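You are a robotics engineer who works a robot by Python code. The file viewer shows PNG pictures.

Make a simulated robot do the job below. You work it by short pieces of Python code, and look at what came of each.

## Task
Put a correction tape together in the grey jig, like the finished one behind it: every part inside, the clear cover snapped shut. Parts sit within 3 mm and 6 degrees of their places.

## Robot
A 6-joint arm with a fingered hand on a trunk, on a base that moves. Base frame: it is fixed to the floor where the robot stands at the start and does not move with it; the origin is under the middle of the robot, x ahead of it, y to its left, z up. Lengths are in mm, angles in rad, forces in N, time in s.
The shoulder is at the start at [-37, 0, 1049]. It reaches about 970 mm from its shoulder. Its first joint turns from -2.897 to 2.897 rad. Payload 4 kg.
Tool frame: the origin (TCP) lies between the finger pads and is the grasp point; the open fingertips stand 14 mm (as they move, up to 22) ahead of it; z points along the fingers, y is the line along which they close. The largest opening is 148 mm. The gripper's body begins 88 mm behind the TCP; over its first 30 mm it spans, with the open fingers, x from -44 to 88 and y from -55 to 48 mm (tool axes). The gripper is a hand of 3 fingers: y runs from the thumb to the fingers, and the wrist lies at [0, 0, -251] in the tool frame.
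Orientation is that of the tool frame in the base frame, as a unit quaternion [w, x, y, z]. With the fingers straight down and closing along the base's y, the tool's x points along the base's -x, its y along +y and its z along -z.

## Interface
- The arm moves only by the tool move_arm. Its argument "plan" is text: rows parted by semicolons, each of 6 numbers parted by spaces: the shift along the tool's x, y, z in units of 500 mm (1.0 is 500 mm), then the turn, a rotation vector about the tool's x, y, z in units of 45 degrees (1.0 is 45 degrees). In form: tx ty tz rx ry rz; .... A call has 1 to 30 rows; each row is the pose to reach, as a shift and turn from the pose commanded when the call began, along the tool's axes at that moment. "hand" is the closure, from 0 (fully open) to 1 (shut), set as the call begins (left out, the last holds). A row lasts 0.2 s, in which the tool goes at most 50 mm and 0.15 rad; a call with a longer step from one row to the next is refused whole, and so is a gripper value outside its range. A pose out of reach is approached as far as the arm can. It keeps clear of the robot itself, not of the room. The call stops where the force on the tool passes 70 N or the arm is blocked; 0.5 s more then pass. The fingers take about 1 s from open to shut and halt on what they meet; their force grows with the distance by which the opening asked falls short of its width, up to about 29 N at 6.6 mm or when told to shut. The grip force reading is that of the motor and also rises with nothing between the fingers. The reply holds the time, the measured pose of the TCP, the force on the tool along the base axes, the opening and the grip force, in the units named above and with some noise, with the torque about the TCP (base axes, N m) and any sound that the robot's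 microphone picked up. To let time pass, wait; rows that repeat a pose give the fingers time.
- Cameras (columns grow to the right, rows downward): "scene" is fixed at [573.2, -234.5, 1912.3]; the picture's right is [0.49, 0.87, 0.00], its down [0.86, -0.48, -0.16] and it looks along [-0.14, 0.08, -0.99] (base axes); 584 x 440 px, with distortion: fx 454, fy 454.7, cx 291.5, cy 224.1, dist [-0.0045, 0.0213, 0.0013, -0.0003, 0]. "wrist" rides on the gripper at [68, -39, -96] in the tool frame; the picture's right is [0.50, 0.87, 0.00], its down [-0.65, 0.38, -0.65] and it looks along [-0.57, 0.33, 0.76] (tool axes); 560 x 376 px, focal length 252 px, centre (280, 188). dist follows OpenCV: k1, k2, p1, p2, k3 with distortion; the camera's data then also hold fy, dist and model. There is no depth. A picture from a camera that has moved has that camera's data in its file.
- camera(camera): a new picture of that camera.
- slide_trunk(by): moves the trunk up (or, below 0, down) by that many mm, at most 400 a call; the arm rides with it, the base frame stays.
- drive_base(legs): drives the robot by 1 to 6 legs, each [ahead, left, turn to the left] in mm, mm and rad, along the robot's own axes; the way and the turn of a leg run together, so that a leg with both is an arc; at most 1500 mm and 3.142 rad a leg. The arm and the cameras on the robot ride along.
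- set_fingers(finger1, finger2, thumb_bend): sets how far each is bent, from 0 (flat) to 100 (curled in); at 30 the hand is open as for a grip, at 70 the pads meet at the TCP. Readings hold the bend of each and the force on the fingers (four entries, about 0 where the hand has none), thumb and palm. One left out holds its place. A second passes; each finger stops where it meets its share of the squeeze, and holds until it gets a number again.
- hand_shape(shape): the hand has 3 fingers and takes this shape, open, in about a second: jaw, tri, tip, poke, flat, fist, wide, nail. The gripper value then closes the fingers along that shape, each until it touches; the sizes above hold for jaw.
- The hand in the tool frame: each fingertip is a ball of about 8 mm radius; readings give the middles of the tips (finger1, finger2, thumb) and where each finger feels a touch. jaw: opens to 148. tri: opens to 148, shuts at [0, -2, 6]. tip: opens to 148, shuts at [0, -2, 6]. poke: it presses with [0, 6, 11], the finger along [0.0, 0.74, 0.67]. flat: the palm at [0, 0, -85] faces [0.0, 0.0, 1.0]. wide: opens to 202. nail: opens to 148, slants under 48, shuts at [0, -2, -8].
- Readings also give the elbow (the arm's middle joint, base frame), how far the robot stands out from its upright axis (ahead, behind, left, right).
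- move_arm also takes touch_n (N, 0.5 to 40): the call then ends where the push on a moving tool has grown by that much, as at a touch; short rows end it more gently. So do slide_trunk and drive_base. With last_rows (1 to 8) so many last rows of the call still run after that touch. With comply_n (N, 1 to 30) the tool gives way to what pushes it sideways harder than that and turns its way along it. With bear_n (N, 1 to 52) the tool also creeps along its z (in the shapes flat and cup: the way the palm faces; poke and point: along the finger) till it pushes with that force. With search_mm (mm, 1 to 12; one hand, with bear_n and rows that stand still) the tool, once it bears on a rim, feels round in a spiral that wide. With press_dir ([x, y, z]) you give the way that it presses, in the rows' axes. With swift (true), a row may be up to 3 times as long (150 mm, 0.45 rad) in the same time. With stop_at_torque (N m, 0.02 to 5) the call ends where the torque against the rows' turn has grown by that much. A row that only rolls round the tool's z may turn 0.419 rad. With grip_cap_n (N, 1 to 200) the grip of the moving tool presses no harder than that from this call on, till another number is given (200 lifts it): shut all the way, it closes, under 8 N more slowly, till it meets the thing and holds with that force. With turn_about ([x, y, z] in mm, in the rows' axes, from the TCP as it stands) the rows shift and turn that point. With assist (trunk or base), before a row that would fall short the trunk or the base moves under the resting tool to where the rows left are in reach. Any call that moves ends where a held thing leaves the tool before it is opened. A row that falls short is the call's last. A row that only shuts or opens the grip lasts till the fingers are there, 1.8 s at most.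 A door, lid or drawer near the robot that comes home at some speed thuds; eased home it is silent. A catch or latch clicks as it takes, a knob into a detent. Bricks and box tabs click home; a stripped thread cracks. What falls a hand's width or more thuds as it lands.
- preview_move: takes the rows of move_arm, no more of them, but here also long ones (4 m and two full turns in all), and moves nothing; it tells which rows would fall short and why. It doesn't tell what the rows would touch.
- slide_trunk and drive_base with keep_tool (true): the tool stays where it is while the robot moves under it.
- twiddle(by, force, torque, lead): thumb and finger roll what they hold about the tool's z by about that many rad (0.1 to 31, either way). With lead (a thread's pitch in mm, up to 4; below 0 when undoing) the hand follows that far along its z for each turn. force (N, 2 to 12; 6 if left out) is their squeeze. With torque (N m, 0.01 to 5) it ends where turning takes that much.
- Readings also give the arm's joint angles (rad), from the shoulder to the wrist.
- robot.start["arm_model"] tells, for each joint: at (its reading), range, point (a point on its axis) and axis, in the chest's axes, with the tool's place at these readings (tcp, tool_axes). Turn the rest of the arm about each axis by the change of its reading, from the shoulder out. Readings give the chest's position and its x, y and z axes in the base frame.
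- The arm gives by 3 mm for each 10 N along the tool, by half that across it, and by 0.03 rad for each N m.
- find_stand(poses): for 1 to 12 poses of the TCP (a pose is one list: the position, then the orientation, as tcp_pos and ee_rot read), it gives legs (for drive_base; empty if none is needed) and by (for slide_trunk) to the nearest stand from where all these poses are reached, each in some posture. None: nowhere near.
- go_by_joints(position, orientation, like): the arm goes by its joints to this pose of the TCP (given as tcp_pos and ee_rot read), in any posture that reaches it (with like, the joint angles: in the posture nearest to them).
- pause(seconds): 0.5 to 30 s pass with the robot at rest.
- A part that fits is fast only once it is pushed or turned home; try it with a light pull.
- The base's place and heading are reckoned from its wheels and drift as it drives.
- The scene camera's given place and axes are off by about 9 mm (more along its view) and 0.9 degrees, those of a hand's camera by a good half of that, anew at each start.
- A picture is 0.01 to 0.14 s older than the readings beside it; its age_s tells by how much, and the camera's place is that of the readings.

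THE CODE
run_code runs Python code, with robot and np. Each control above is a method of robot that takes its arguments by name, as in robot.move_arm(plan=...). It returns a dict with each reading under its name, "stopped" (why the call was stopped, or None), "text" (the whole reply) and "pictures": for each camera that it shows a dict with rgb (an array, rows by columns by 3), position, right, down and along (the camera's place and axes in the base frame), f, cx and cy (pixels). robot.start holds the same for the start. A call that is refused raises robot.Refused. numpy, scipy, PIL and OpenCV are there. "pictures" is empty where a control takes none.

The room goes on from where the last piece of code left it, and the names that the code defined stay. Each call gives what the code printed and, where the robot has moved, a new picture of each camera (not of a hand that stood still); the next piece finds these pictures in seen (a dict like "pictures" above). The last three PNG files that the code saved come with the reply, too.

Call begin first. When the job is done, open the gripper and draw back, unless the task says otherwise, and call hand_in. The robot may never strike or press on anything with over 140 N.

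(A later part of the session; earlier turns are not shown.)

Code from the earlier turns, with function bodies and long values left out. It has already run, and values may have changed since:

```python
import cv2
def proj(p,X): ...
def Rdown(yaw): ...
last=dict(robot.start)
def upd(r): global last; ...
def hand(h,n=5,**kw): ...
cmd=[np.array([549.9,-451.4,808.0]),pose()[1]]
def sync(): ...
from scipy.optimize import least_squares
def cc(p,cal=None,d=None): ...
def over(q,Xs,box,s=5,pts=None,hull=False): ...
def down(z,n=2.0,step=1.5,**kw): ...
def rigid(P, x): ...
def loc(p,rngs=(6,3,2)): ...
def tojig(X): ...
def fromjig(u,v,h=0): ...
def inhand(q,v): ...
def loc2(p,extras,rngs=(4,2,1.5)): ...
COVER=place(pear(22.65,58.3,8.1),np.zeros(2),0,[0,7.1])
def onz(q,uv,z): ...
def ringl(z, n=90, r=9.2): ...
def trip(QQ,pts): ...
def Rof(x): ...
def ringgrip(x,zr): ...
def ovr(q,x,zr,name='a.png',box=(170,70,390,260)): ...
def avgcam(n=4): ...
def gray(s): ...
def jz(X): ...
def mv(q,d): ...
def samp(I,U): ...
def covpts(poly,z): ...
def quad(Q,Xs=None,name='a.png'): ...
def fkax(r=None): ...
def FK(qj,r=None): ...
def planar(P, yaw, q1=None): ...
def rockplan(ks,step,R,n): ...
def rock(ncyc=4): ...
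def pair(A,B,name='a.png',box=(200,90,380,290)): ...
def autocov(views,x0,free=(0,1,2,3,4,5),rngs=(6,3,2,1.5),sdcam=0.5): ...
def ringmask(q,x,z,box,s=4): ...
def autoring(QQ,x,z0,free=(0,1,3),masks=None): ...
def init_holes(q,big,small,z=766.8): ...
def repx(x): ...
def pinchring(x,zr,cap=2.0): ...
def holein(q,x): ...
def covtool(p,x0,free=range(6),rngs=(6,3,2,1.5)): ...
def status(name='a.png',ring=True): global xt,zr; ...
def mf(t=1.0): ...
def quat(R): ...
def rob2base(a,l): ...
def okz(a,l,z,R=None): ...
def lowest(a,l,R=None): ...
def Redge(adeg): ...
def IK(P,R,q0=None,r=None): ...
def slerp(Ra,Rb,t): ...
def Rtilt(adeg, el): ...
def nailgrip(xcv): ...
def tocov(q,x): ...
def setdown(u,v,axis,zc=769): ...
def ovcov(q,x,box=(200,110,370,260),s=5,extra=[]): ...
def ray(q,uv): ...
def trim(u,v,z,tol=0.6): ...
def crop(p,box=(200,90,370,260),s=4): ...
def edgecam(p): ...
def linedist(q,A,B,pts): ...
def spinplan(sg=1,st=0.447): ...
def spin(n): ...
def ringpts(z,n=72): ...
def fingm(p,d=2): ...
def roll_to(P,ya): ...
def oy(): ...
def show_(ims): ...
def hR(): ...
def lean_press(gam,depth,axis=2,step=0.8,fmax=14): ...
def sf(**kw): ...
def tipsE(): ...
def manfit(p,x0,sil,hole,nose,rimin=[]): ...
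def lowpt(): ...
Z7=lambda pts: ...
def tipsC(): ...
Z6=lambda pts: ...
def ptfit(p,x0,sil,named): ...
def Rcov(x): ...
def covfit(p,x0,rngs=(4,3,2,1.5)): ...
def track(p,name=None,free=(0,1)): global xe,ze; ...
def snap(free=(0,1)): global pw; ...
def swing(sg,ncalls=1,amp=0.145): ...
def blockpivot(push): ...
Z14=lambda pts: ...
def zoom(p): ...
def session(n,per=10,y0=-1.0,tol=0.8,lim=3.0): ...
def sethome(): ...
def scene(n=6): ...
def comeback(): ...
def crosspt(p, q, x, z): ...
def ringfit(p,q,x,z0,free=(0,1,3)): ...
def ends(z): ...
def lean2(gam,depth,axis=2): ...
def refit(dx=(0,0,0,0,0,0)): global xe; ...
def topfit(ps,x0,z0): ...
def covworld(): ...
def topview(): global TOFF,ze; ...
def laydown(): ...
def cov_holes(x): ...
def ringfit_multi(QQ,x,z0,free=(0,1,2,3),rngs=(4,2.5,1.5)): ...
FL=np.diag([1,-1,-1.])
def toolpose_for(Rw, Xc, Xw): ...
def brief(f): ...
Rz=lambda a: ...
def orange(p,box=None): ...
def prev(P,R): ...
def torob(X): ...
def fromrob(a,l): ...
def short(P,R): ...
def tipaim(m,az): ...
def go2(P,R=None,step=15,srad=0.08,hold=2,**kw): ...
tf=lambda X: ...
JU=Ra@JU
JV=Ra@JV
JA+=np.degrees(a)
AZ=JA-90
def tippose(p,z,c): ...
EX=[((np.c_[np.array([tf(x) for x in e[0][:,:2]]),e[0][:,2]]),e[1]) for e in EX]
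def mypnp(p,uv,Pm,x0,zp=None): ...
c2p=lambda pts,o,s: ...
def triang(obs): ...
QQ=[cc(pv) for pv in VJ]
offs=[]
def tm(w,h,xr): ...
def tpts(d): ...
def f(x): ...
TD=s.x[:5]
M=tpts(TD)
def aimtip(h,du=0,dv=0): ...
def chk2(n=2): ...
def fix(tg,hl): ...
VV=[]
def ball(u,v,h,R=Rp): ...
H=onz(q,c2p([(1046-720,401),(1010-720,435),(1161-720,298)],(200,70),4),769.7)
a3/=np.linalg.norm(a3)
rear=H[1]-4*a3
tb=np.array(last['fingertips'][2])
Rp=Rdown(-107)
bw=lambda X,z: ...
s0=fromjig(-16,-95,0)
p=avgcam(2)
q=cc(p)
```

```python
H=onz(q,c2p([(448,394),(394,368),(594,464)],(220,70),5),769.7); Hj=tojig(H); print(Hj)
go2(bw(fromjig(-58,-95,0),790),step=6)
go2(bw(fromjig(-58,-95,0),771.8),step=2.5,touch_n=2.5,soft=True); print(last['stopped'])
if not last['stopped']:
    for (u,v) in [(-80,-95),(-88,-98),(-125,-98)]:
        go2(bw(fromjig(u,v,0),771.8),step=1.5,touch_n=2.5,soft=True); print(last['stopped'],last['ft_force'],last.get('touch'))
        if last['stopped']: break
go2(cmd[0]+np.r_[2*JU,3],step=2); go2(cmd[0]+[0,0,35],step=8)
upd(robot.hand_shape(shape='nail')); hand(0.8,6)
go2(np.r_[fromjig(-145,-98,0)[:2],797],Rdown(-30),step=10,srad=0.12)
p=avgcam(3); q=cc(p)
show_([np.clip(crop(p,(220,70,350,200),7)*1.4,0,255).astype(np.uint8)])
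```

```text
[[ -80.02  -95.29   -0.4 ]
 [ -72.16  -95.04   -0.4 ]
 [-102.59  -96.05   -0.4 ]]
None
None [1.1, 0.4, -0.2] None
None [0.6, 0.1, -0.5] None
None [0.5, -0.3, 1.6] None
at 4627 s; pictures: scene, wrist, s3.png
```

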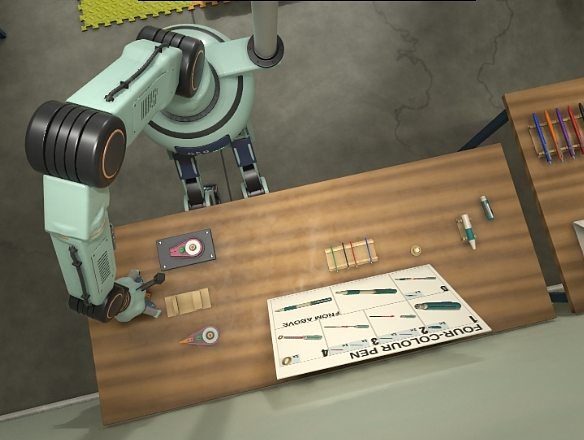

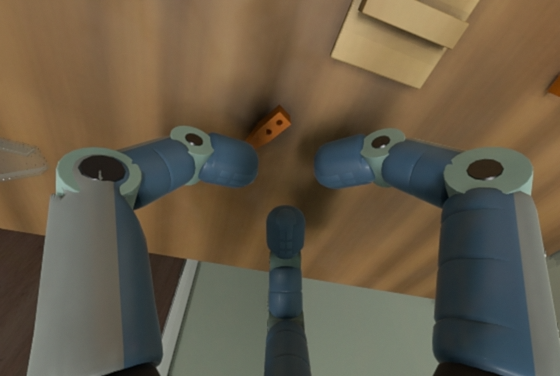

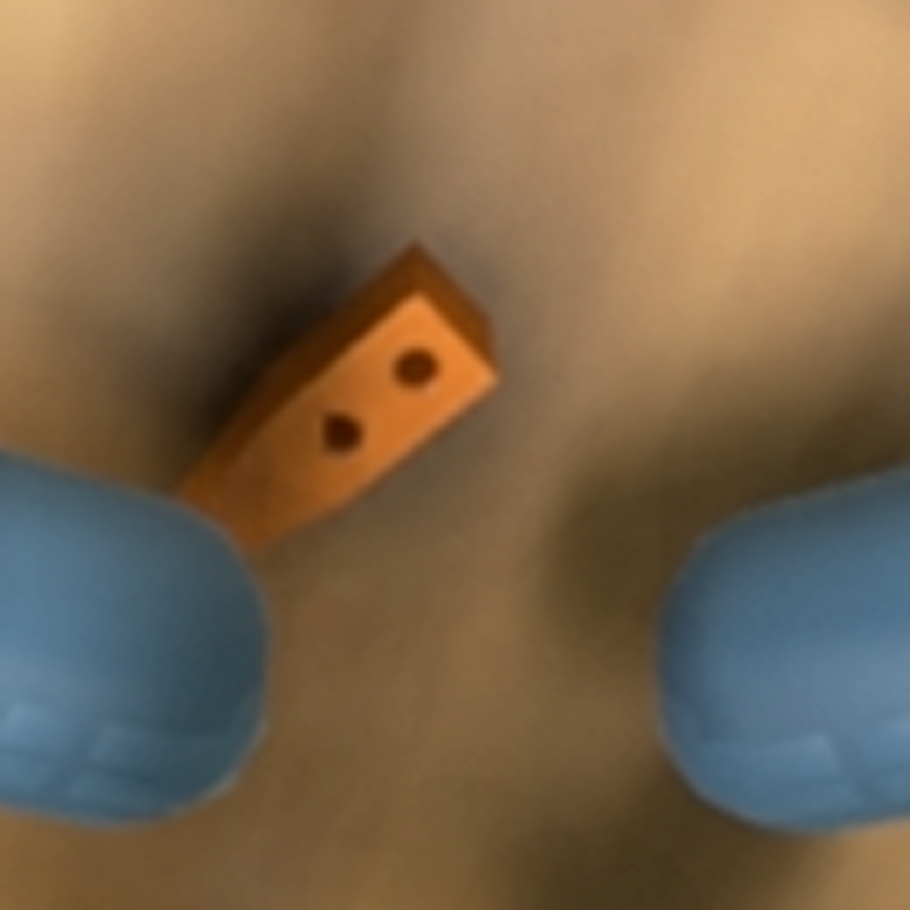

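```python
H=onz(q,c2p([(341,433),(416,368)],(220,70),7),769.7); ax=H[1]-H[0]; az=np.degrees(np.arctan2(ax[1],ax[0])); print(az,np.linalg.norm(ax))
Rg=Rdown(az-90); P=H[0]+Rg[:,0]*(-1.8)+Rg[:,1]*5.0
go2(np.r_[P[:2],785],Rg,step=8); go2(np.r_[P[:2],769],step=4)
down(756,n=2.0,step=0.7); print(last.get('touch'),last['fingertips'])
p0=avgcam(4); print(last.get('touch'),p0['F'])
hand(1.0,10,grip_cap_n=3,bear_n=2); sync()
pa=avgcam(4); print(last['tcp_pos'],last['fingertips'],last['finger forces'],last.get('touch'))
go2(cmd[0]+[0,0,12],step=3)
pb=avgcam(4); print(last['tcp_pos'],last['fingertips'],last['finger forces'],last.get('touch'))
show_([np.clip(crop(x,(255,138,310,222),11)*1.7,0,255).astype(np.uint8) for x in (p0,pa,pb)])
obs={'rear':{0:(322,316),1:(950-630,315),2:(1582-1260,312)},'front':{0:(258,392),1:(1005-630,392)}}
for nm,pts in obs.items():
    X,f=triang([(cc(VV[k]),c2p(v,VV[k]['o'],7)) for k,v in pts.items()]); print(nm,tojig(X),f.round(1))
```

```text
43.42478390943044 7.888651056407659
down: [376.2, -547.6, 759.6] [0.4, 0.2, 0.2] stopped in row 16: the force on the tool changed by as much as was asked; the commanded pose now lies on the row's line, as far along as the tool got
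[None, None, [0.5, -22.6, -0.2]] [[20.1, 11.5, -8.2], [-20.4, 11.5, -9.4], [-0.6, -23.4, -7.6]]
[None, None, [-0.4, -23.1, -0.8]] [-0.29, -0.03, 0.69]
[376.0, -547.5, 759.2] [[9.8, 6.9, -9.3], [-9.7, 6.5, -9.4], [-0.4, -14.0, -7.2]] [2.6, 2.4, 0.1, 0.0, 5.8, 0.1] [[8.7, 0.0, -6.2], [-8.6, -0.6, -5.8], [1.2, -8.8, -7.1]]
[376.6, -547.4, 772.2] [[9.7, 5.4, -9.6], [-9.7, 6.5, -9.4], [-0.4, -14.0, -7.2]] [2.3, 2.3, 0.0, 0.0, 4.6, 0.0] [[8.8, 0.3, -5.6], [-9.3, -0.3, -6.8], [0.3, -9.0, -8.3]]
rear [-45.12  -0.    10.73] [-0.3  0.1  0.3 -0.3 -0.2  0.2]
front [-54.61   0.14   9.43] [ 0. -0.  0.  0.]
at 4639 s; pictures: scene, wrist, s4.png
```

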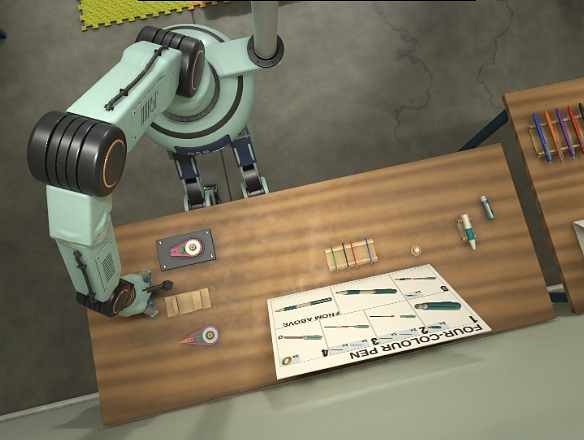

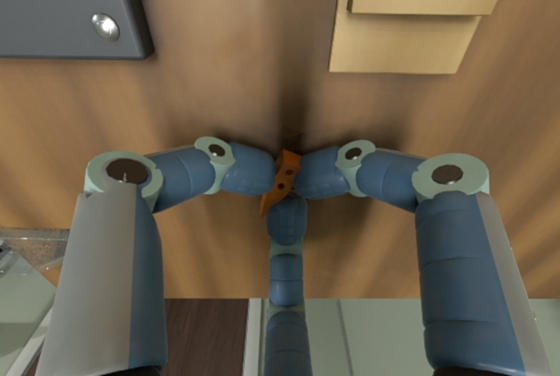

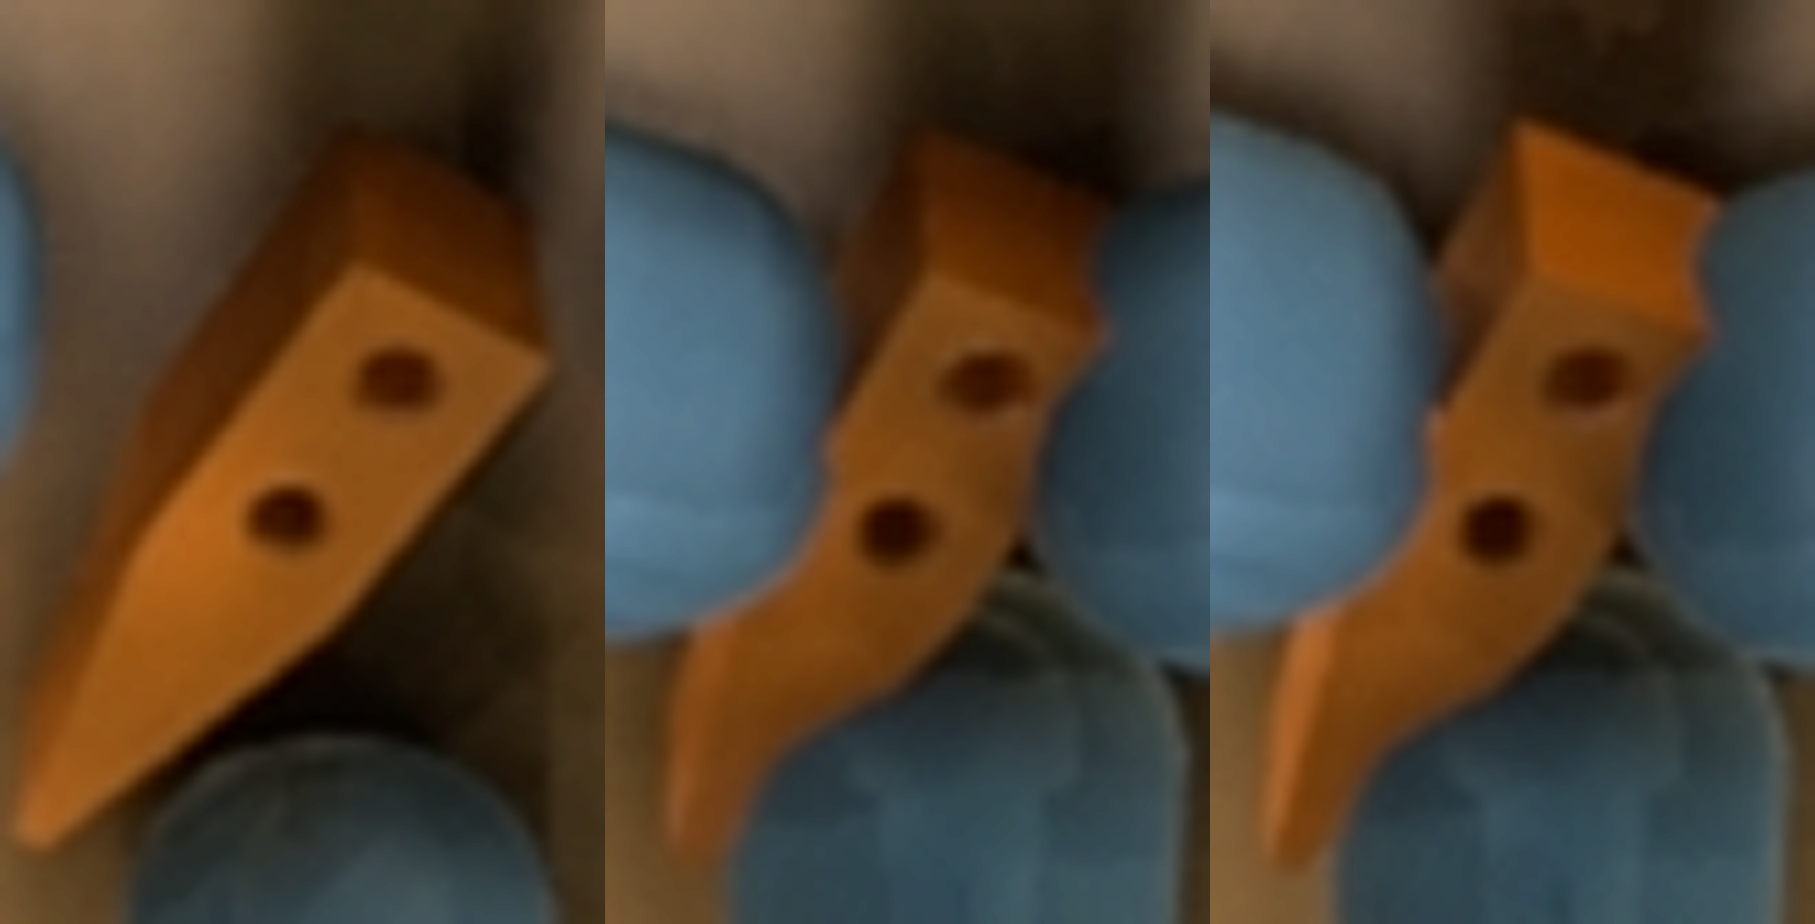

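```python
def fitp(pv,o,x0,zp=None): return mypnp(pv,c2p(list(o.values()),(255,138),11),np.array([M[n] for n in o]),x0,zp)
o0=dict(RH=(398,379),FH=(287,517),TL=(357,263),TR=(553,358),BL=(350,120),PT=(35,851))
x0_=fitp(p0,o0,[1,5,10,0,0,0])
ob=dict(RH=(378,379),FH=(287,529),TL=(322,268),BL=(311,116),PT=(78,871))
for zp in (None,(10,0.2),(10.7,0.2),(11.4,0.2)):
    xb=fitp(pb,ob,[1,5,10,0,0,0],zp); print('  ',(rigid(np.array([[0,0,-TD[1]],[8,0,-TD[1]]]),xb)@FL).ravel())
def onv(q,uv,v):
    f=lambda x: proj(q,fromjig(x[0],v,x[1]))[0]-uv
    return least_squares(f,[-50,5]).x
for q_,pts in ((cc(VV[2]),c2p([(330,277),(424,277)],VV[2]['o'],7)),(QQ[2],c2p([(256,222),(404,224)],offs[2],13)),(QQ[3],c2p([(232,235),(70,232)],offs[3],13))):
    print([onv(q_,u_,0.1) for u_ in pts])
```

```text
[2.59 4.35 9.74] [-0.29 -0.15 -0.15] [ 0.1  0.2  0.4  0.1 -0.3 -0.4  0.2  0.  -0.2  0.2 -0.2 -0.2]
[ 3.69  5.07 11.83] [ 5.67  1.79 -1.42] [ 0.3  0.3  0.4 -0.2 -0.4 -0.2 -0.1  0.1 -0.2 -0.1]
   [ 3.93 -5.36 -2.41 11.89 -6.15 -2.63]
[ 2.56  4.38 10.11] [ 5.32  1.74 -0.28] [ 0.2  0.2  0.4 -0.4 -0.3 -0.3 -0.2  0.7 -0.1 -0.2]
   [ 2.6  -4.66 -0.69 10.57 -5.41 -0.75]
[ 2.99  4.64 10.77] [ 5.46  1.76 -0.71] [ 0.3  0.2  0.4 -0.3 -0.3 -0.3 -0.1  0.5 -0.2 -0.1]
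   [ 3.11 -4.93 -1.35 11.07 -5.69 -1.47]
[ 3.43  4.91 11.43] [ 5.59  1.78 -1.15] [ 0.3  0.3  0.4 -0.2 -0.4 -0.3 -0.1  0.3 -0.2 -0.1]
   [ 3.61 -5.2  -2.   11.57 -5.98 -2.19]
[array([-45.88,   4.62]), array([-53.87,   4.45])]
[array([-46.83,   3.63]), array([-54.91,   3.73])]
[array([-46.7 ,   4.66]), array([-54.66,   4.48])]
at 4639 s; pictures: none, as the robot has not moved
```

```python
xtip=fitp(pb,ob,[1,5,10,0,0,0],(10.4,0.1))
HB=rigid(np.array([[0,0,-TD[1]],[8,0,-TD[1]]]),xtip)@FL; print(HB)
P,R=aimtip(17,du=-14)
go2(np.r_[cmd[0][:2],800],step=8); go2(np.r_[P[:2],800],R,step=8,srad=0.04); go2(P,step=4)
p=avgcam(5); loc2(p,EX); q=cc(p); print([inhand(q,h_) for h_ in HB])
box=(262,105,322,175)
raw=np.clip(crop(p,box,13).astype(float)*1.6,0,255).astype(np.uint8); im=raw.copy()
for (u,v,r_,hs) in ((-54.07,0.1,1.15,(2.0,10.3)),(-46.07,0.12,1.15,(2.0,10.3)),(-28,0.25,2.0,(13.5,15))):
    for h in hs:
        C=np.array([fromjig(u+r_*np.cos(t),v+r_*np.sin(t),h) for t in np.linspace(0,2*np.pi,13)])
        X=((proj(q,C)-box[:2]+.5)*13).astype(np.int32); cv2.polylines(im,[X],True,(0,255,255),1,cv2.LINE_AA)
show_([raw,im])
```

```text
[ 2.76  4.5  10.42] [ 5.39  1.75 -0.49] [ 0.2  0.2  0.4 -0.4 -0.3 -0.3 -0.2  0.6 -0.1 -0.2]
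[[ 2.84 -4.79 -1.  ]
 [10.81 -5.54 -1.09]]
  loc2 d [ 0.83 -0.99  0.73] n [45, 58] [172, 0] med 0.05 sd [0.13 0.11 0.08]
[array([-69.86,   0.33,  16.78]), array([-61.86,   0.39,  16.75])]
at 4646 s; pictures: scene, wrist, s5.png
```

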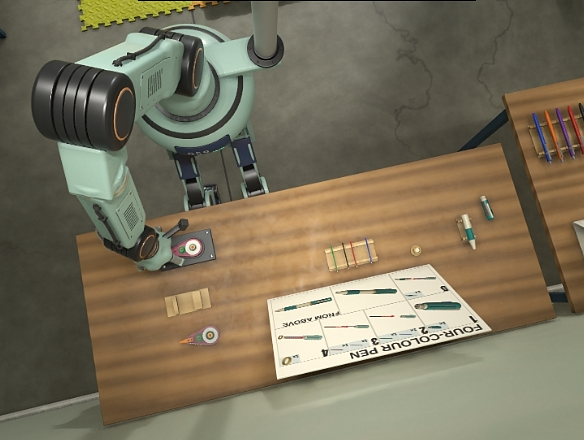

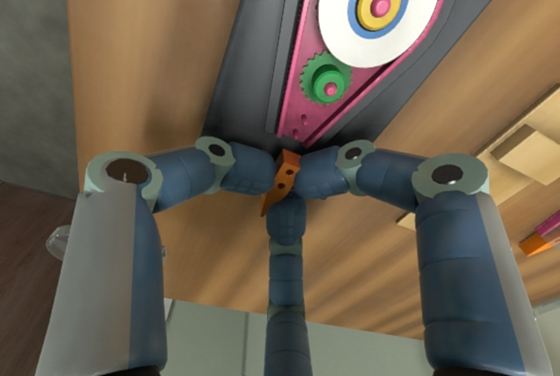

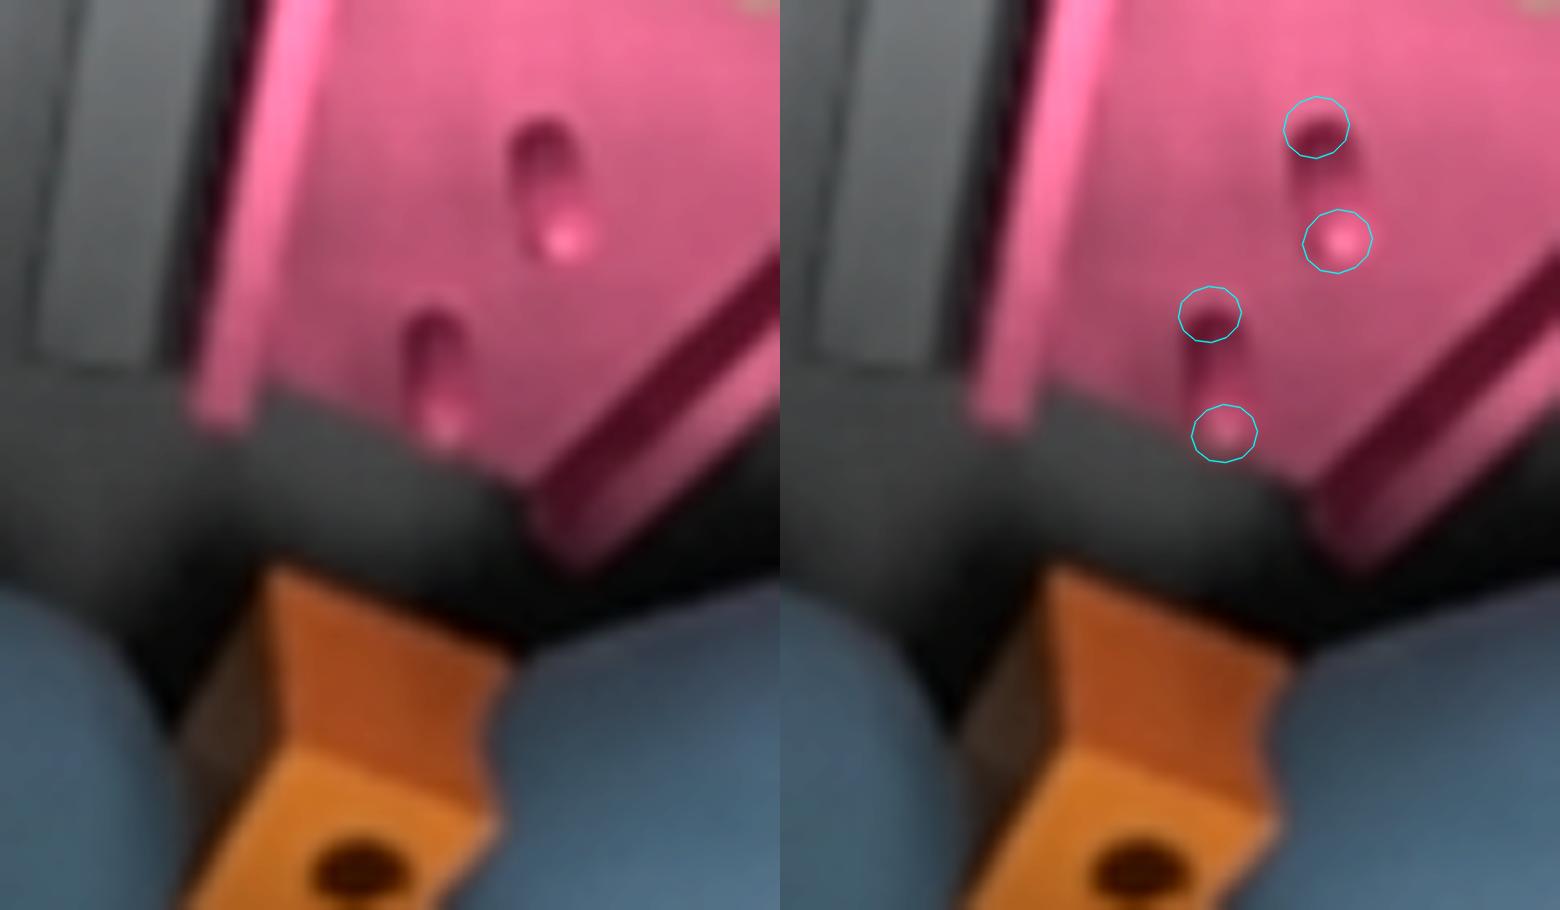

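```python
import io,contextlib
def quiet(f,*a,**k):
    with contextlib.redirect_stdout(io.StringIO()): return f(*a,**k)
def holepos(pv):
    a=pv['rgb'].astype(float)[...,0]; out=[]
    for c in (c2p([(378,379)],(255,138),11)[0],c2p([(287,529)],(255,138),11)[0]):
        x0,y0=int(round(c[0])),int(round(c[1])); w=a[y0-4:y0+5,x0-4:x0+5]
        t=np.clip(np.percentile(w,45)*0.85-w,0,None); yy,xx=np.mgrid[-4:5,-4:5]; t=t*(xx**2+yy**2<=18)
        out.append([x0+(t*xx).sum()/t.sum(),y0+(t*yy).sum()/t.sum()])
    return np.array(out)
href=holepos(pb); print(holepos(p)-href)
def meas():
    pv=avgcam(2); quiet(loc2,pv,EX); q=cc(pv); hl=np.array([inhand(q,h_) for h_ in HB])
    sh=(holepos(pv)-href).ravel()
    print('  ',hl.ravel().round(2),'shift',sh.round(1),'F',pv['F'],last['finger forces']); return pv,hl,np.abs(sh).max()
TG=np.array([-50.07,0.04])
def stepto(hl,dz,g=0.8):
    e=(TG-hl.mean(0)[:2])*g; go2(cmd[0]+np.r_[e[0]*JU+e[1]*JV,dz],step=2.5,hold=3)
go2(cmd[0]+np.r_[15.5*JU-0.3*JV,-2],step=4,hold=3)
pv,hl,sh=meas()
for i in range(14):
    e=np.linalg.norm(TG-hl.mean(0)[:2]); h=hl[:,2].mean()
    if h<11.9 and e<0.17: break
    stepto(hl,np.clip(11.7-h,-1.2,0.5) if e<0.6 else np.clip(12.6-h,-1.0,0.5))
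    pv,hl,sh=meas()
    if sh>0.8: break
```

```text
[[ 0.31 -0.25]
 [-0.07 -0.19]]
   [-54.46  -0.44  14.73 -46.46  -0.38  14.69] shift [ 0.2 -0.3 -0.3 -0.2] F [0.75, 0.67, -0.09] [2.3, 2.2, 0.0, 0.0, 4.6, 0.0]
   [-54.26   0.54  13.67 -46.26   0.61  13.64] shift [ 0.2 -0.2 -0.3 -0.2] F [0.07, -0.17, -0.15] [2.4, 2.3, 0.0, 0.0, 4.6, 0.1]
   [-53.27   0.32  12.66 -45.27   0.39  12.63] shift [ 0.2 -0.2 -0.2 -0.1] F [0.32, 0.11, 0.03] [2.4, 2.3, 0.0, 0.0, 4.5, 0.0]
   [-53.49  -0.64  11.69 -45.49  -0.57  11.66] shift [ 0.2 -0.2 -0.2 -0.1] F [-0.32, -0.43, -0.29] [2.5, 2.2, 0.0, 0.0, 4.7, 0.0]
   [-54.31   0.53  12.67 -46.31   0.6   12.64] shift [ 0.2 -0.2 -0.2 -0.1] F [-0.03, -0.23, 0.06] [2.3, 2.2, 0.0, 0.0, 4.7, 0.0]
   [-54.53  -0.39  11.56 -46.53  -0.32  11.54] shift [0.6 1.3 0.4 0.2] F [0.05, -0.2, -0.21] [1.6, 1.4, 0.1, 0.1, 2.4, 0.0]
at 4655 s; pictures: scene, wrist
```

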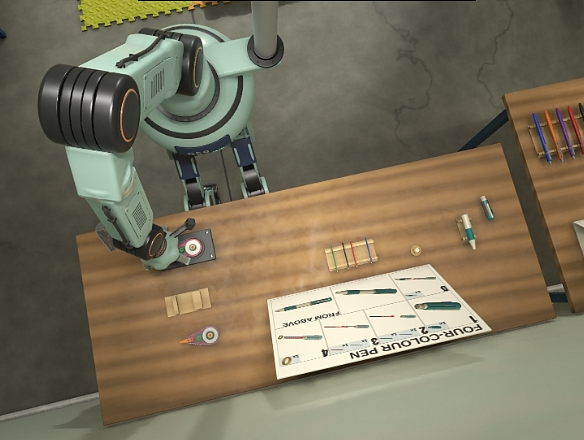

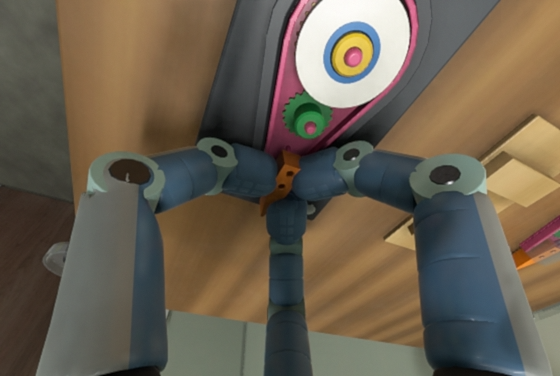

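```python
pc=avgcam(4); print(last['fingertips'],last['finger forces'],last.get('touch'))
show_([np.clip(crop(x,(255,138,310,222),11)*1.7,0,255).astype(np.uint8) for x in (p,pc)])
```

```text
[[9.6, 6.5, -9.3], [-10.0, 6.9, -9.0], [0.0, -12.4, -8.4]] [1.6, 1.2, 0.0, 0.0, 2.4, 0.0] [[7.8, 0.2, -5.1], [-8.3, 0.0, -7.0], [0.5, -9.4, -8.1]]
at 4655 s; pictures: scene, wrist, s6.png
```

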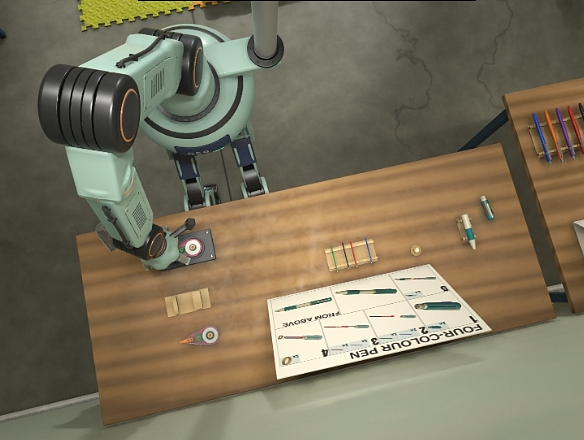

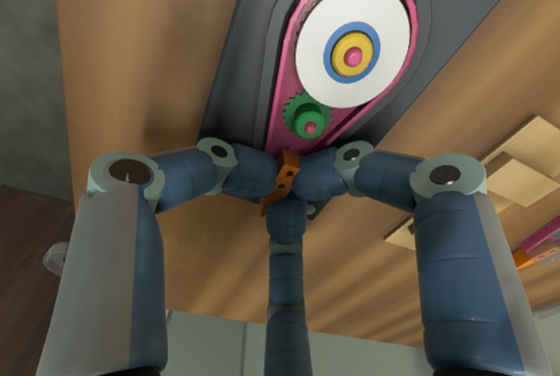

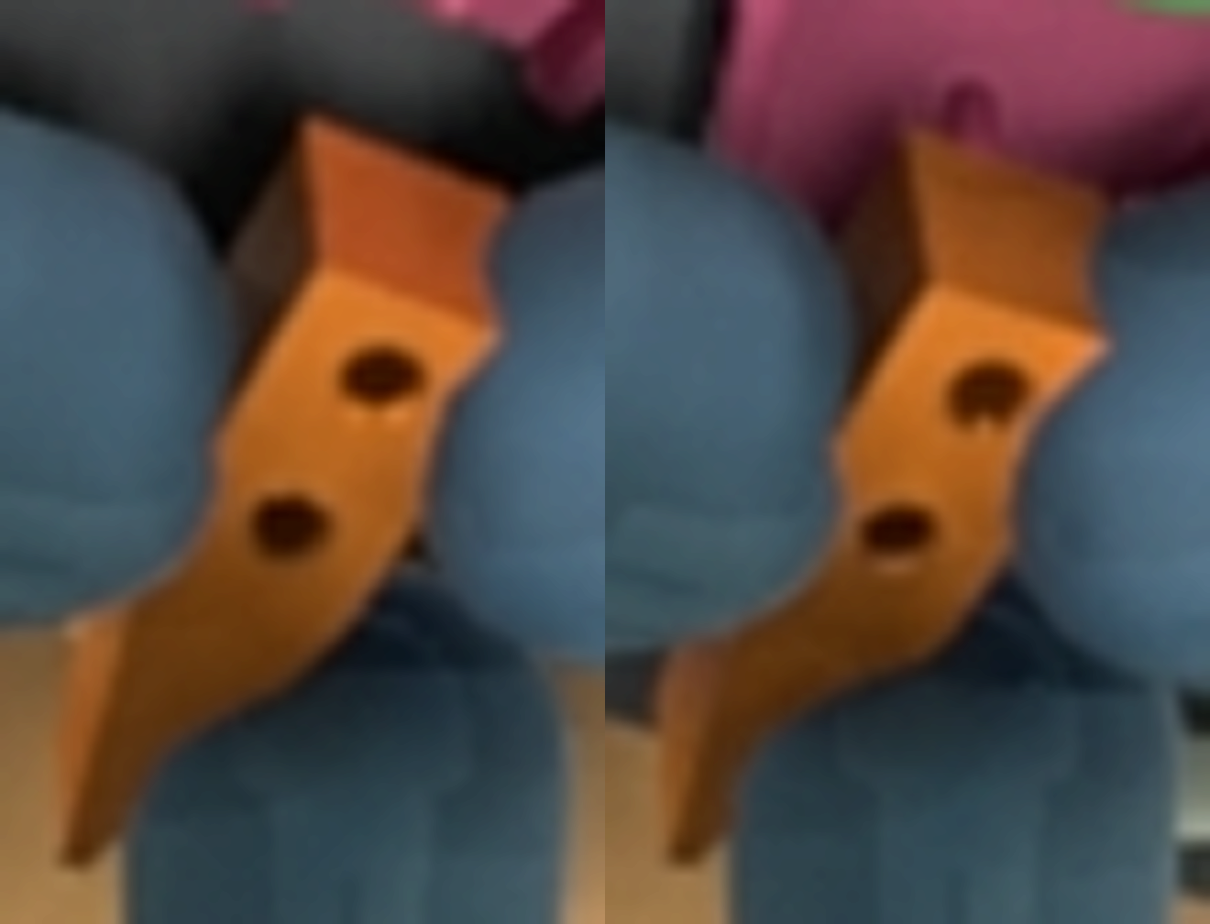

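```python
oc=dict(RH=(384,398),FH=(291,533),TL=(327,287),BL=(305,128),PT=(80,864))
loc2(pc,EX); q=cc(pc)
for zp in (None,(9.8,0.1),(10.4,0.1),(11,0.1)):
    xc=fitp(pc,oc,xtip,zp)
    Hh=rigid(np.array([[0,0,-TD[1]],[8,0,-TD[1]],[0,0,0],[8,0,0]]),xc)@FL
    print('   ',[inhand(q,h_).round(2) for h_ in Hh])
```

```text
loc2 d [-0.23 -0.12  0.96] n [45, 64, 4] [166, 19] med 0.10 sd [0.13 0.12 0.09]
[ 2.91  4.44 11.13] [ 5.35  5.52 -2.52] [ 0.1 -0.2  0.3  0.2 -0.3  0.  -0.   0.1 -0.2 -0.1]
    [array([-54.  ,   0.14,  12.31]), array([-46.01,   0.2 ,  12.62]), array([-54.36,  -0.5 ,  21.7 ]), array([-46.37,  -0.44,  22.02])]
[2.03 3.91 9.82] [ 5.06  5.49 -1.7 ] [ 0.1 -0.3  0.3 -0.  -0.2 -0.1 -0.   0.5 -0.1 -0.2]
    [array([-55.07,  -0.34,  11.01]), array([-47.07,  -0.32,  11.21]), array([-55.3 ,  -0.99,  20.42]), array([-47.3 ,  -0.97,  20.61])]
[ 2.43  4.15 10.41] [ 5.19  5.5  -2.07] [ 0.1 -0.2  0.3  0.1 -0.2 -0.  -0.   0.3 -0.1 -0.1]
    [array([-54.59,  -0.12,  11.59]), array([-46.59,  -0.09,  11.84]), array([-54.88,  -0.77,  21.  ]), array([-46.88,  -0.73,  21.24])]
[ 2.83  4.39 11.  ] [ 5.32  5.52 -2.44] [ 0.1 -0.2  0.3  0.1 -0.3 -0.  -0.   0.1 -0.2 -0.1]
    [array([-54.11,   0.09,  12.18]), array([-46.11,   0.14,  12.47]), array([-54.45,  -0.55,  21.58]), array([-46.46,  -0.5 ,  21.88])]
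at 4655 s; pictures: none, as the robot has not moved
```

```python
xtip=fitp(pc,oc,xtip,(10.7,0.1)); HB=rigid(np.array([[0,0,-TD[1]],[8,0,-TD[1]]]),xtip)@FL
href=holepos(pc)
go2(cmd[0]+np.r_[0.15*JU,-1.3],step=0.7,hold=2)
pv,hl,sh=meas(); ims=[pv]
if sh<1.3:
    go2(cmd[0]+np.r_[0,0,-1.0],step=0.6,hold=2)
    pv,hl,sh=meas(); ims.append(pv)
else:
    go2(cmd[0]+[0,0,2.0],step=1.0); pv,hl,sh=meas(); ims.append(pv)
show_([np.clip(crop(x,(255,138,310,222),11)*1.7,0,255).astype(np.uint8) for x in ims])
```

```text
[ 2.63  4.27 10.71] [ 5.25  5.51 -2.25] [ 0.1 -0.2  0.3  0.1 -0.2 -0.  -0.   0.2 -0.2 -0.1]
   [-53.86   0.04  10.93 -45.86   0.08  11.19] shift [ 0.4 -0.2  0.3  0.1] F [-0.22, -0.12, -0.25] [1.9, 1.3, 0.1, 0.0, 2.8, 0.0]
   [-54.19  -0.4   10.46 -46.2   -0.36  10.74] shift [ 1.1 -1.6 -0.  -1. ] F [0.49, -0.02, -0.25] [1.0, 0.6, 0.0, 0.0, 1.2, 0.0]
at 4658 s; pictures: scene, wrist, s0.png
```

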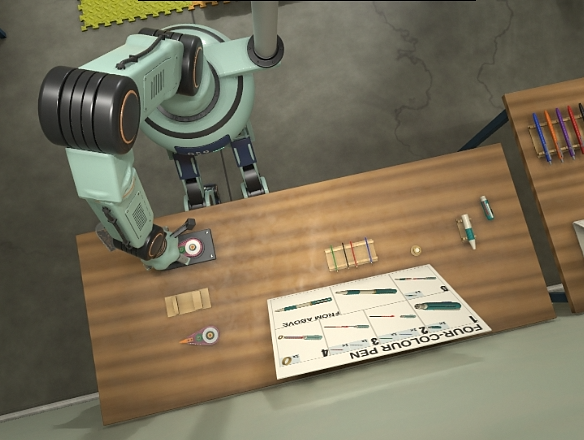

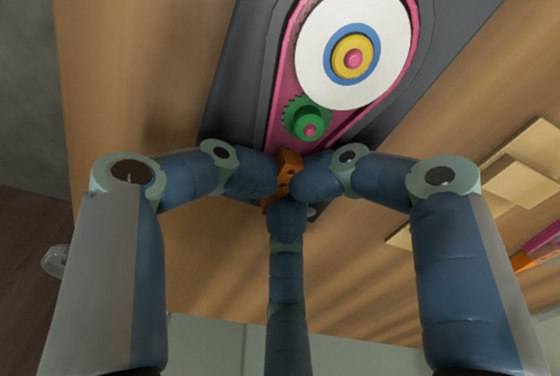

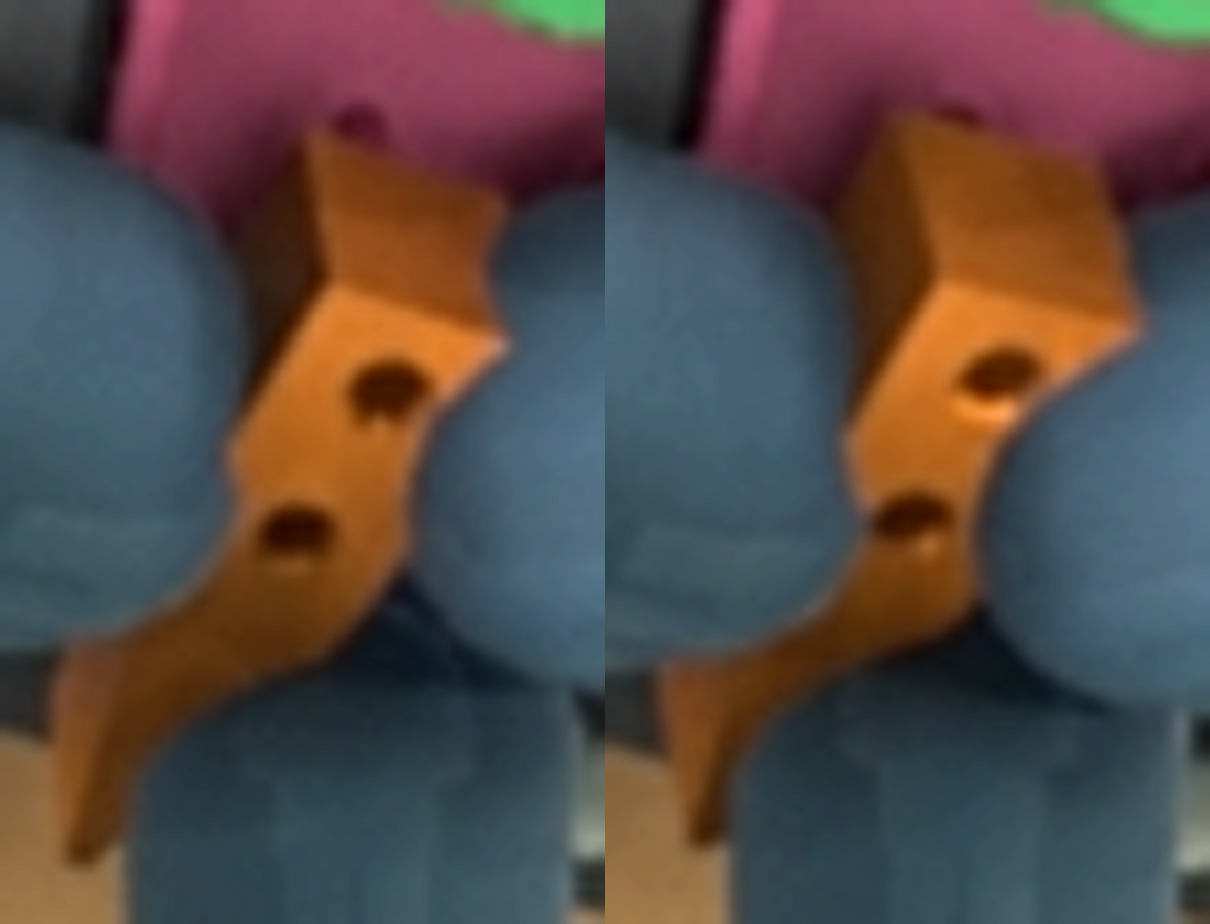

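```python
hand(0.8,6)
pv=avgcam(3); a=np.clip(crop(pv,(245,118,320,222),8)*1.6,0,255).astype(np.uint8)
go2(cmd[0]+[0,0,15],step=4)
pv=avgcam(3); loc2(pv,EX)
show_([a,np.clip(crop(pv,(245,98,320,202),8)*1.6,0,255).astype(np.uint8)])
```

```text
loc2 d [ 2.47 -0.58  0.56] n [43, 59, 18] [178, 18] med 0.07 sd [0.19 0.21 0.12]
at 4663 s; pictures: scene, wrist, s1.png
```

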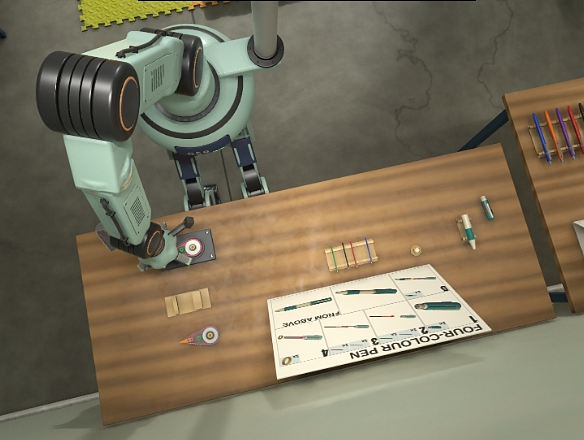

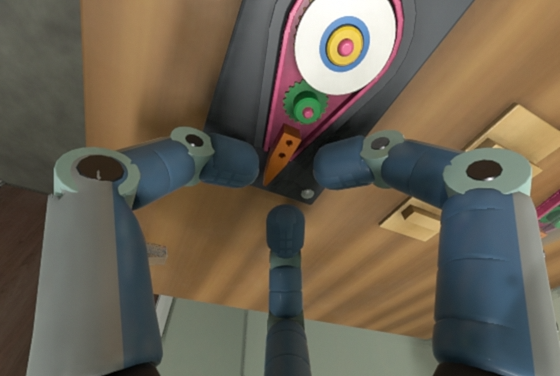

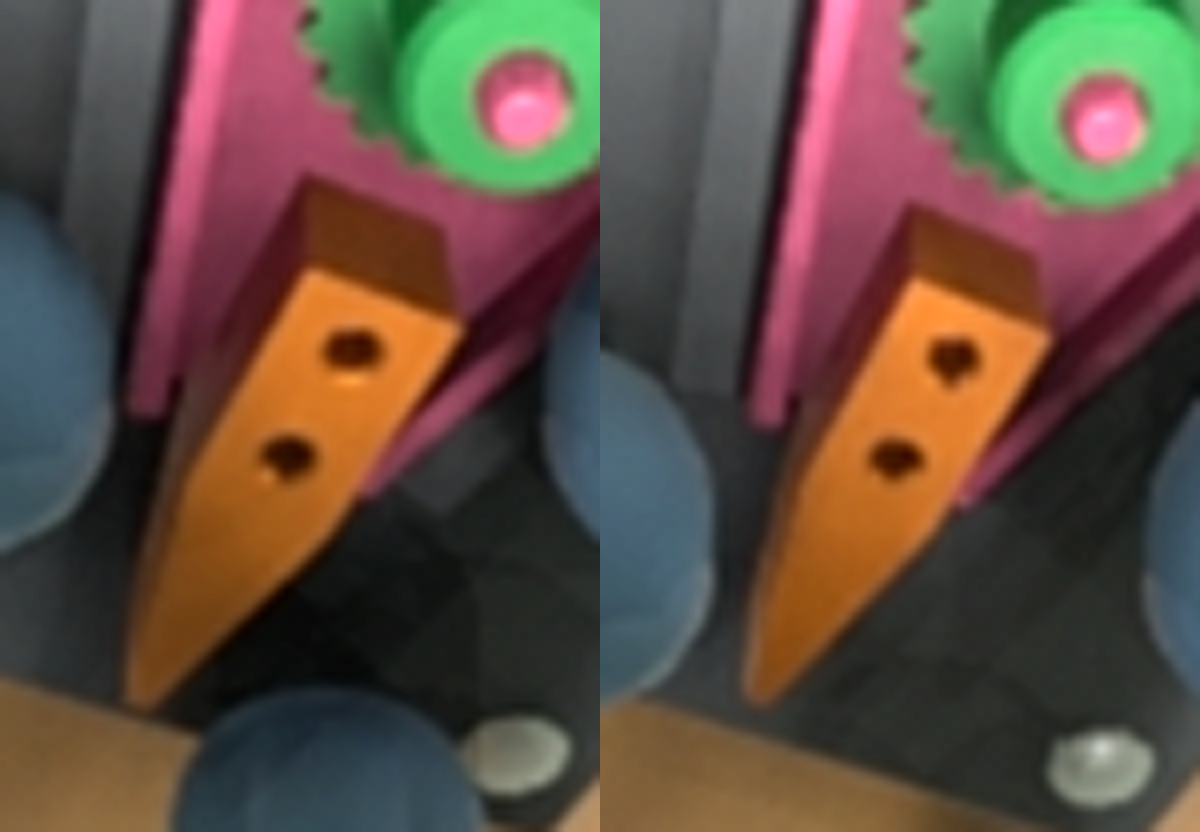

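```python
q=cc(pv); o=dict(RH=(354,358),FH=(295,458),TL=(314,274),TR=(452,330),BL=(309,200),PT=(158,705))
uv=c2p(list(o.values()),(245,98),8); Pm=np.array([M[n] for n in o])
f=lambda x: ((proj(q,rigid(Pm,x))-uv)/0.3).ravel()
s=least_squares(f,np.r_[fromjig(-54,0,13.1),np.radians(JA),0,0]); print(tojig(s.x[:3]),s.x[2],np.degrees(s.x[3:])-[JA,0,0],np.abs(s.fun).max()*.3)
print(tojig(onz(q,uv[:2],783.2)))
hand(0.55,5)
go2(np.r_[fromjig(-48,0,0)[:2],815],Rdown(-137),srad=0.14,step=10)
p2=avgcam(3); loc(p2); q2=cc(p2)
im=np.clip(crop(p2,(230,100,340,190),9)*1.3,0,255).astype(np.uint8)
for X in proj(q2,np.array([fromjig(-54.07,0.05,13.1),fromjig(-46.07,0.05,13.1),fromjig(-76.6,0,13.1)])):
    X=(X-(230,100)+.5)*9; cv2.circle(im,(int(X[0]),int(X[1])),3,(0,255,255),-1)
show_([im])
```

```text
[-53.24  -0.23  13.54] 783.6349454512014 [ 0.56 -0.49  0.63] 0.19193122988775715
[[-45.48  -0.34  13.1 ]
 [-53.55  -0.28  13.1 ]]
  loc d [-1.26  0.75 -0.23] [-0.02  0.    0.  ] n [31, 52, 22, 79] med 0.05 sd [0.11 0.16 0.09]
at 4669 s; pictures: scene, wrist, s2.png
```

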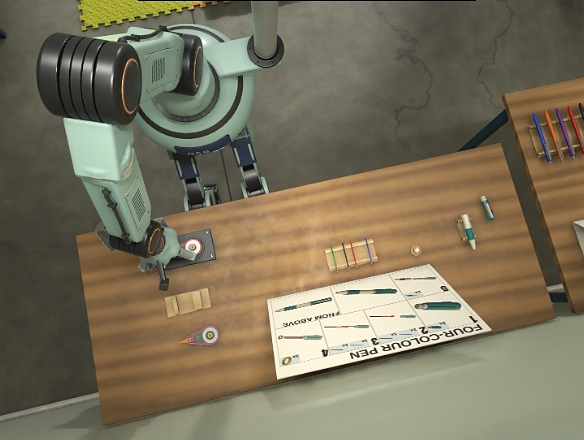

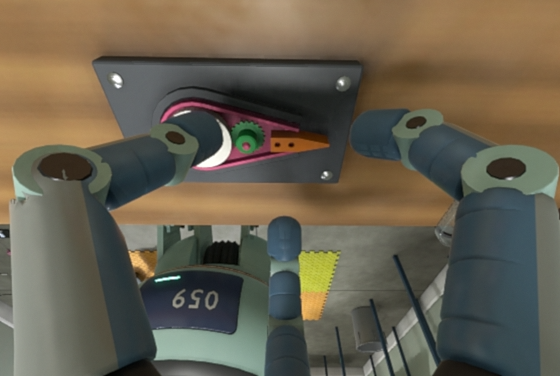

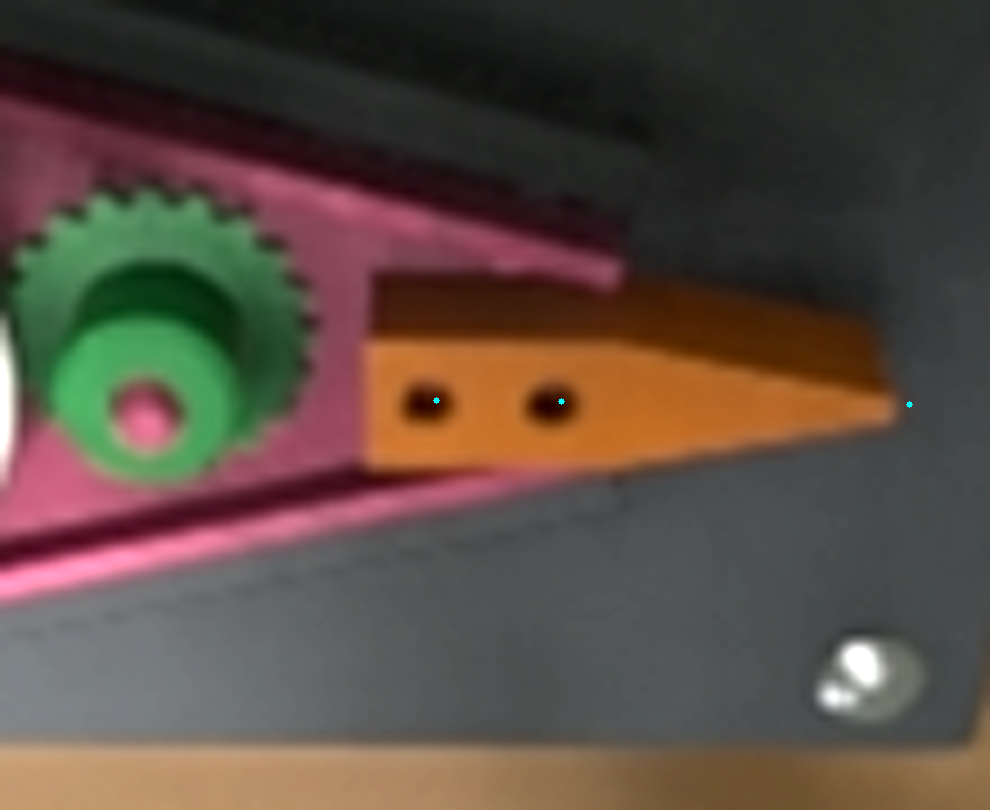

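```python
go2(np.r_[fromjig(-100,30,0)[:2],850],step=20)
axw=AZ+180+13; Rw=Rz(axw)
hole=np.r_[fromjig(-205,103,0)[:2],760.3]-Rw@np.array([5.0,-10.5,0])
hand(0.5,4)
go2(np.r_[hole[:2],830],Rdown(axw-60-240 if False else -124),step=20,srad=0.1)
print(axw,last['joint angles'])
go2(np.r_[hole[:2],800],step=10)
p=avgcam(3); q=cc(p)
xc0=np.r_[hole,np.radians(axw),0,0]
im=over(q,[cov_holes(xc0)[0],cov_holes(xc0)[1],rigid(COVER,xc0)],(190,10,380,220),4)
show_([np.array(im)])
```

```text
175.81654106362606 [0.909, 0.346, 0.0, 2.255, 0.316, 0.454, 0.682]
at 4675 s; pictures: scene, wrist, s3.png
```

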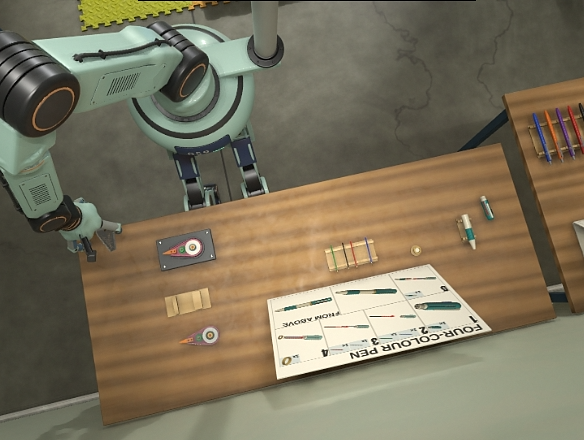

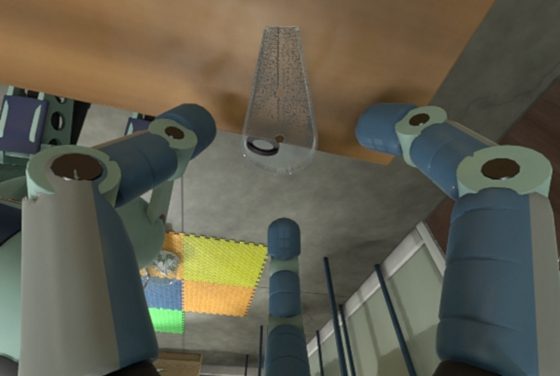

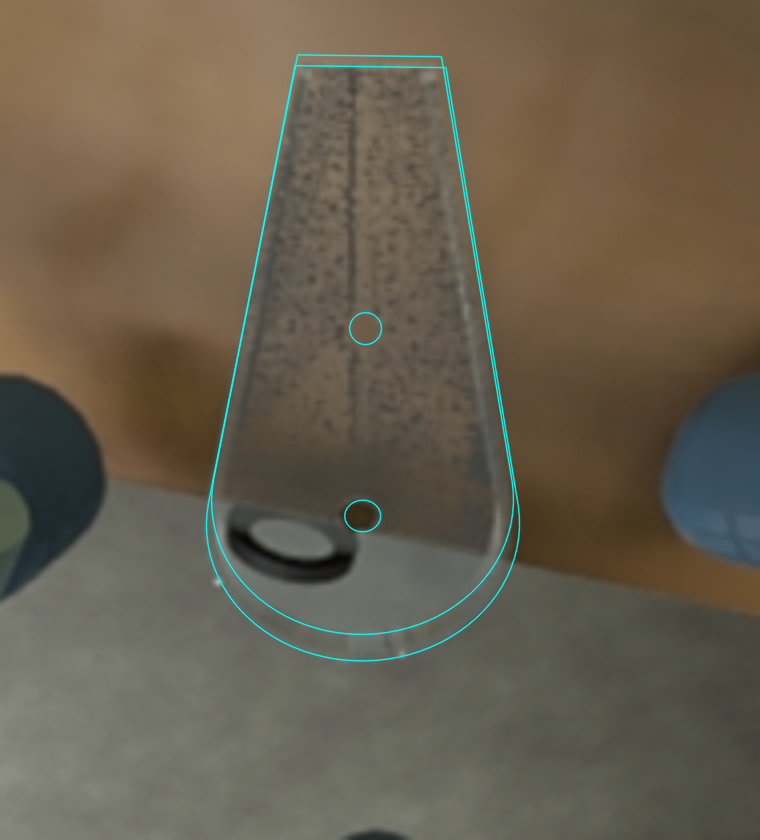

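```python
hand(0.655,6)
Rg=Rdown(axw+60-0.5); P=hole+Rg@np.array([0.8,0.45,0])*0
go2(np.r_[P[:2],775],Rg,step=8); go2(np.r_[P[:2],769],step=4)
down(756,n=2.5,step=0.6); print(last['finger forces'],last['fingertips'])
p0=avgcam(2)
hand(1.0,10,grip_cap_n=3,bear_n=2); sync()
print(last['tcp_pos'],last['fingertips'],last['finger forces'],last.get('touch'))
p1=avgcam(2)
go2(cmd[0]+np.r_[1.5*JV,3],step=1.0)
print(last['tcp_pos'],last['fingertips'],last['finger forces'],last.get('touch'))
p2=avgcam(2)
show_([crop(x,(200,30,370,240),3) for x in (p0,p1,p2)])
```

```text
down: [176.2, -563.6, 762.5] [0.9, 0.8, 0.7] stopped in row 14: the force on the tool changed by as much as was asked; the commanded pose now lies on the row's line, as far along as the tool got
[0.1, 0.1, 0.0, 0.0, 0.0, 0.1] [[28.9, 16.8, -7.8], [-27.9, 16.5, -7.5], [-0.1, -33.4, -5.4]]
[176.0, -565.9, 760.0] [[24.8, 14.1, -7.7], [-24.8, 14.3, -8.3], [0.3, -31.0, -7.5]] [2.5, 1.9, 0.0, 0.1, 3.9, 0.0] [[21.9, 10.4, -8.9], [-18.6, 10.6, -8.2], [1.1, -25.7, -4.1]]
[175.1, -564.2, 762.6] [[26.7, 12.6, -8.0], [-23.8, 15.2, -8.7], [0.0, -32.1, -6.7]] [2.7, 1.3, 0.0, 0.1, 2.1, 0.0] [[21.1, 9.0, -7.5], [-18.9, 9.4, -8.1], [1.6, -25.6, -7.3]]
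at 4689 s; pictures: scene, wrist, s4.png
```

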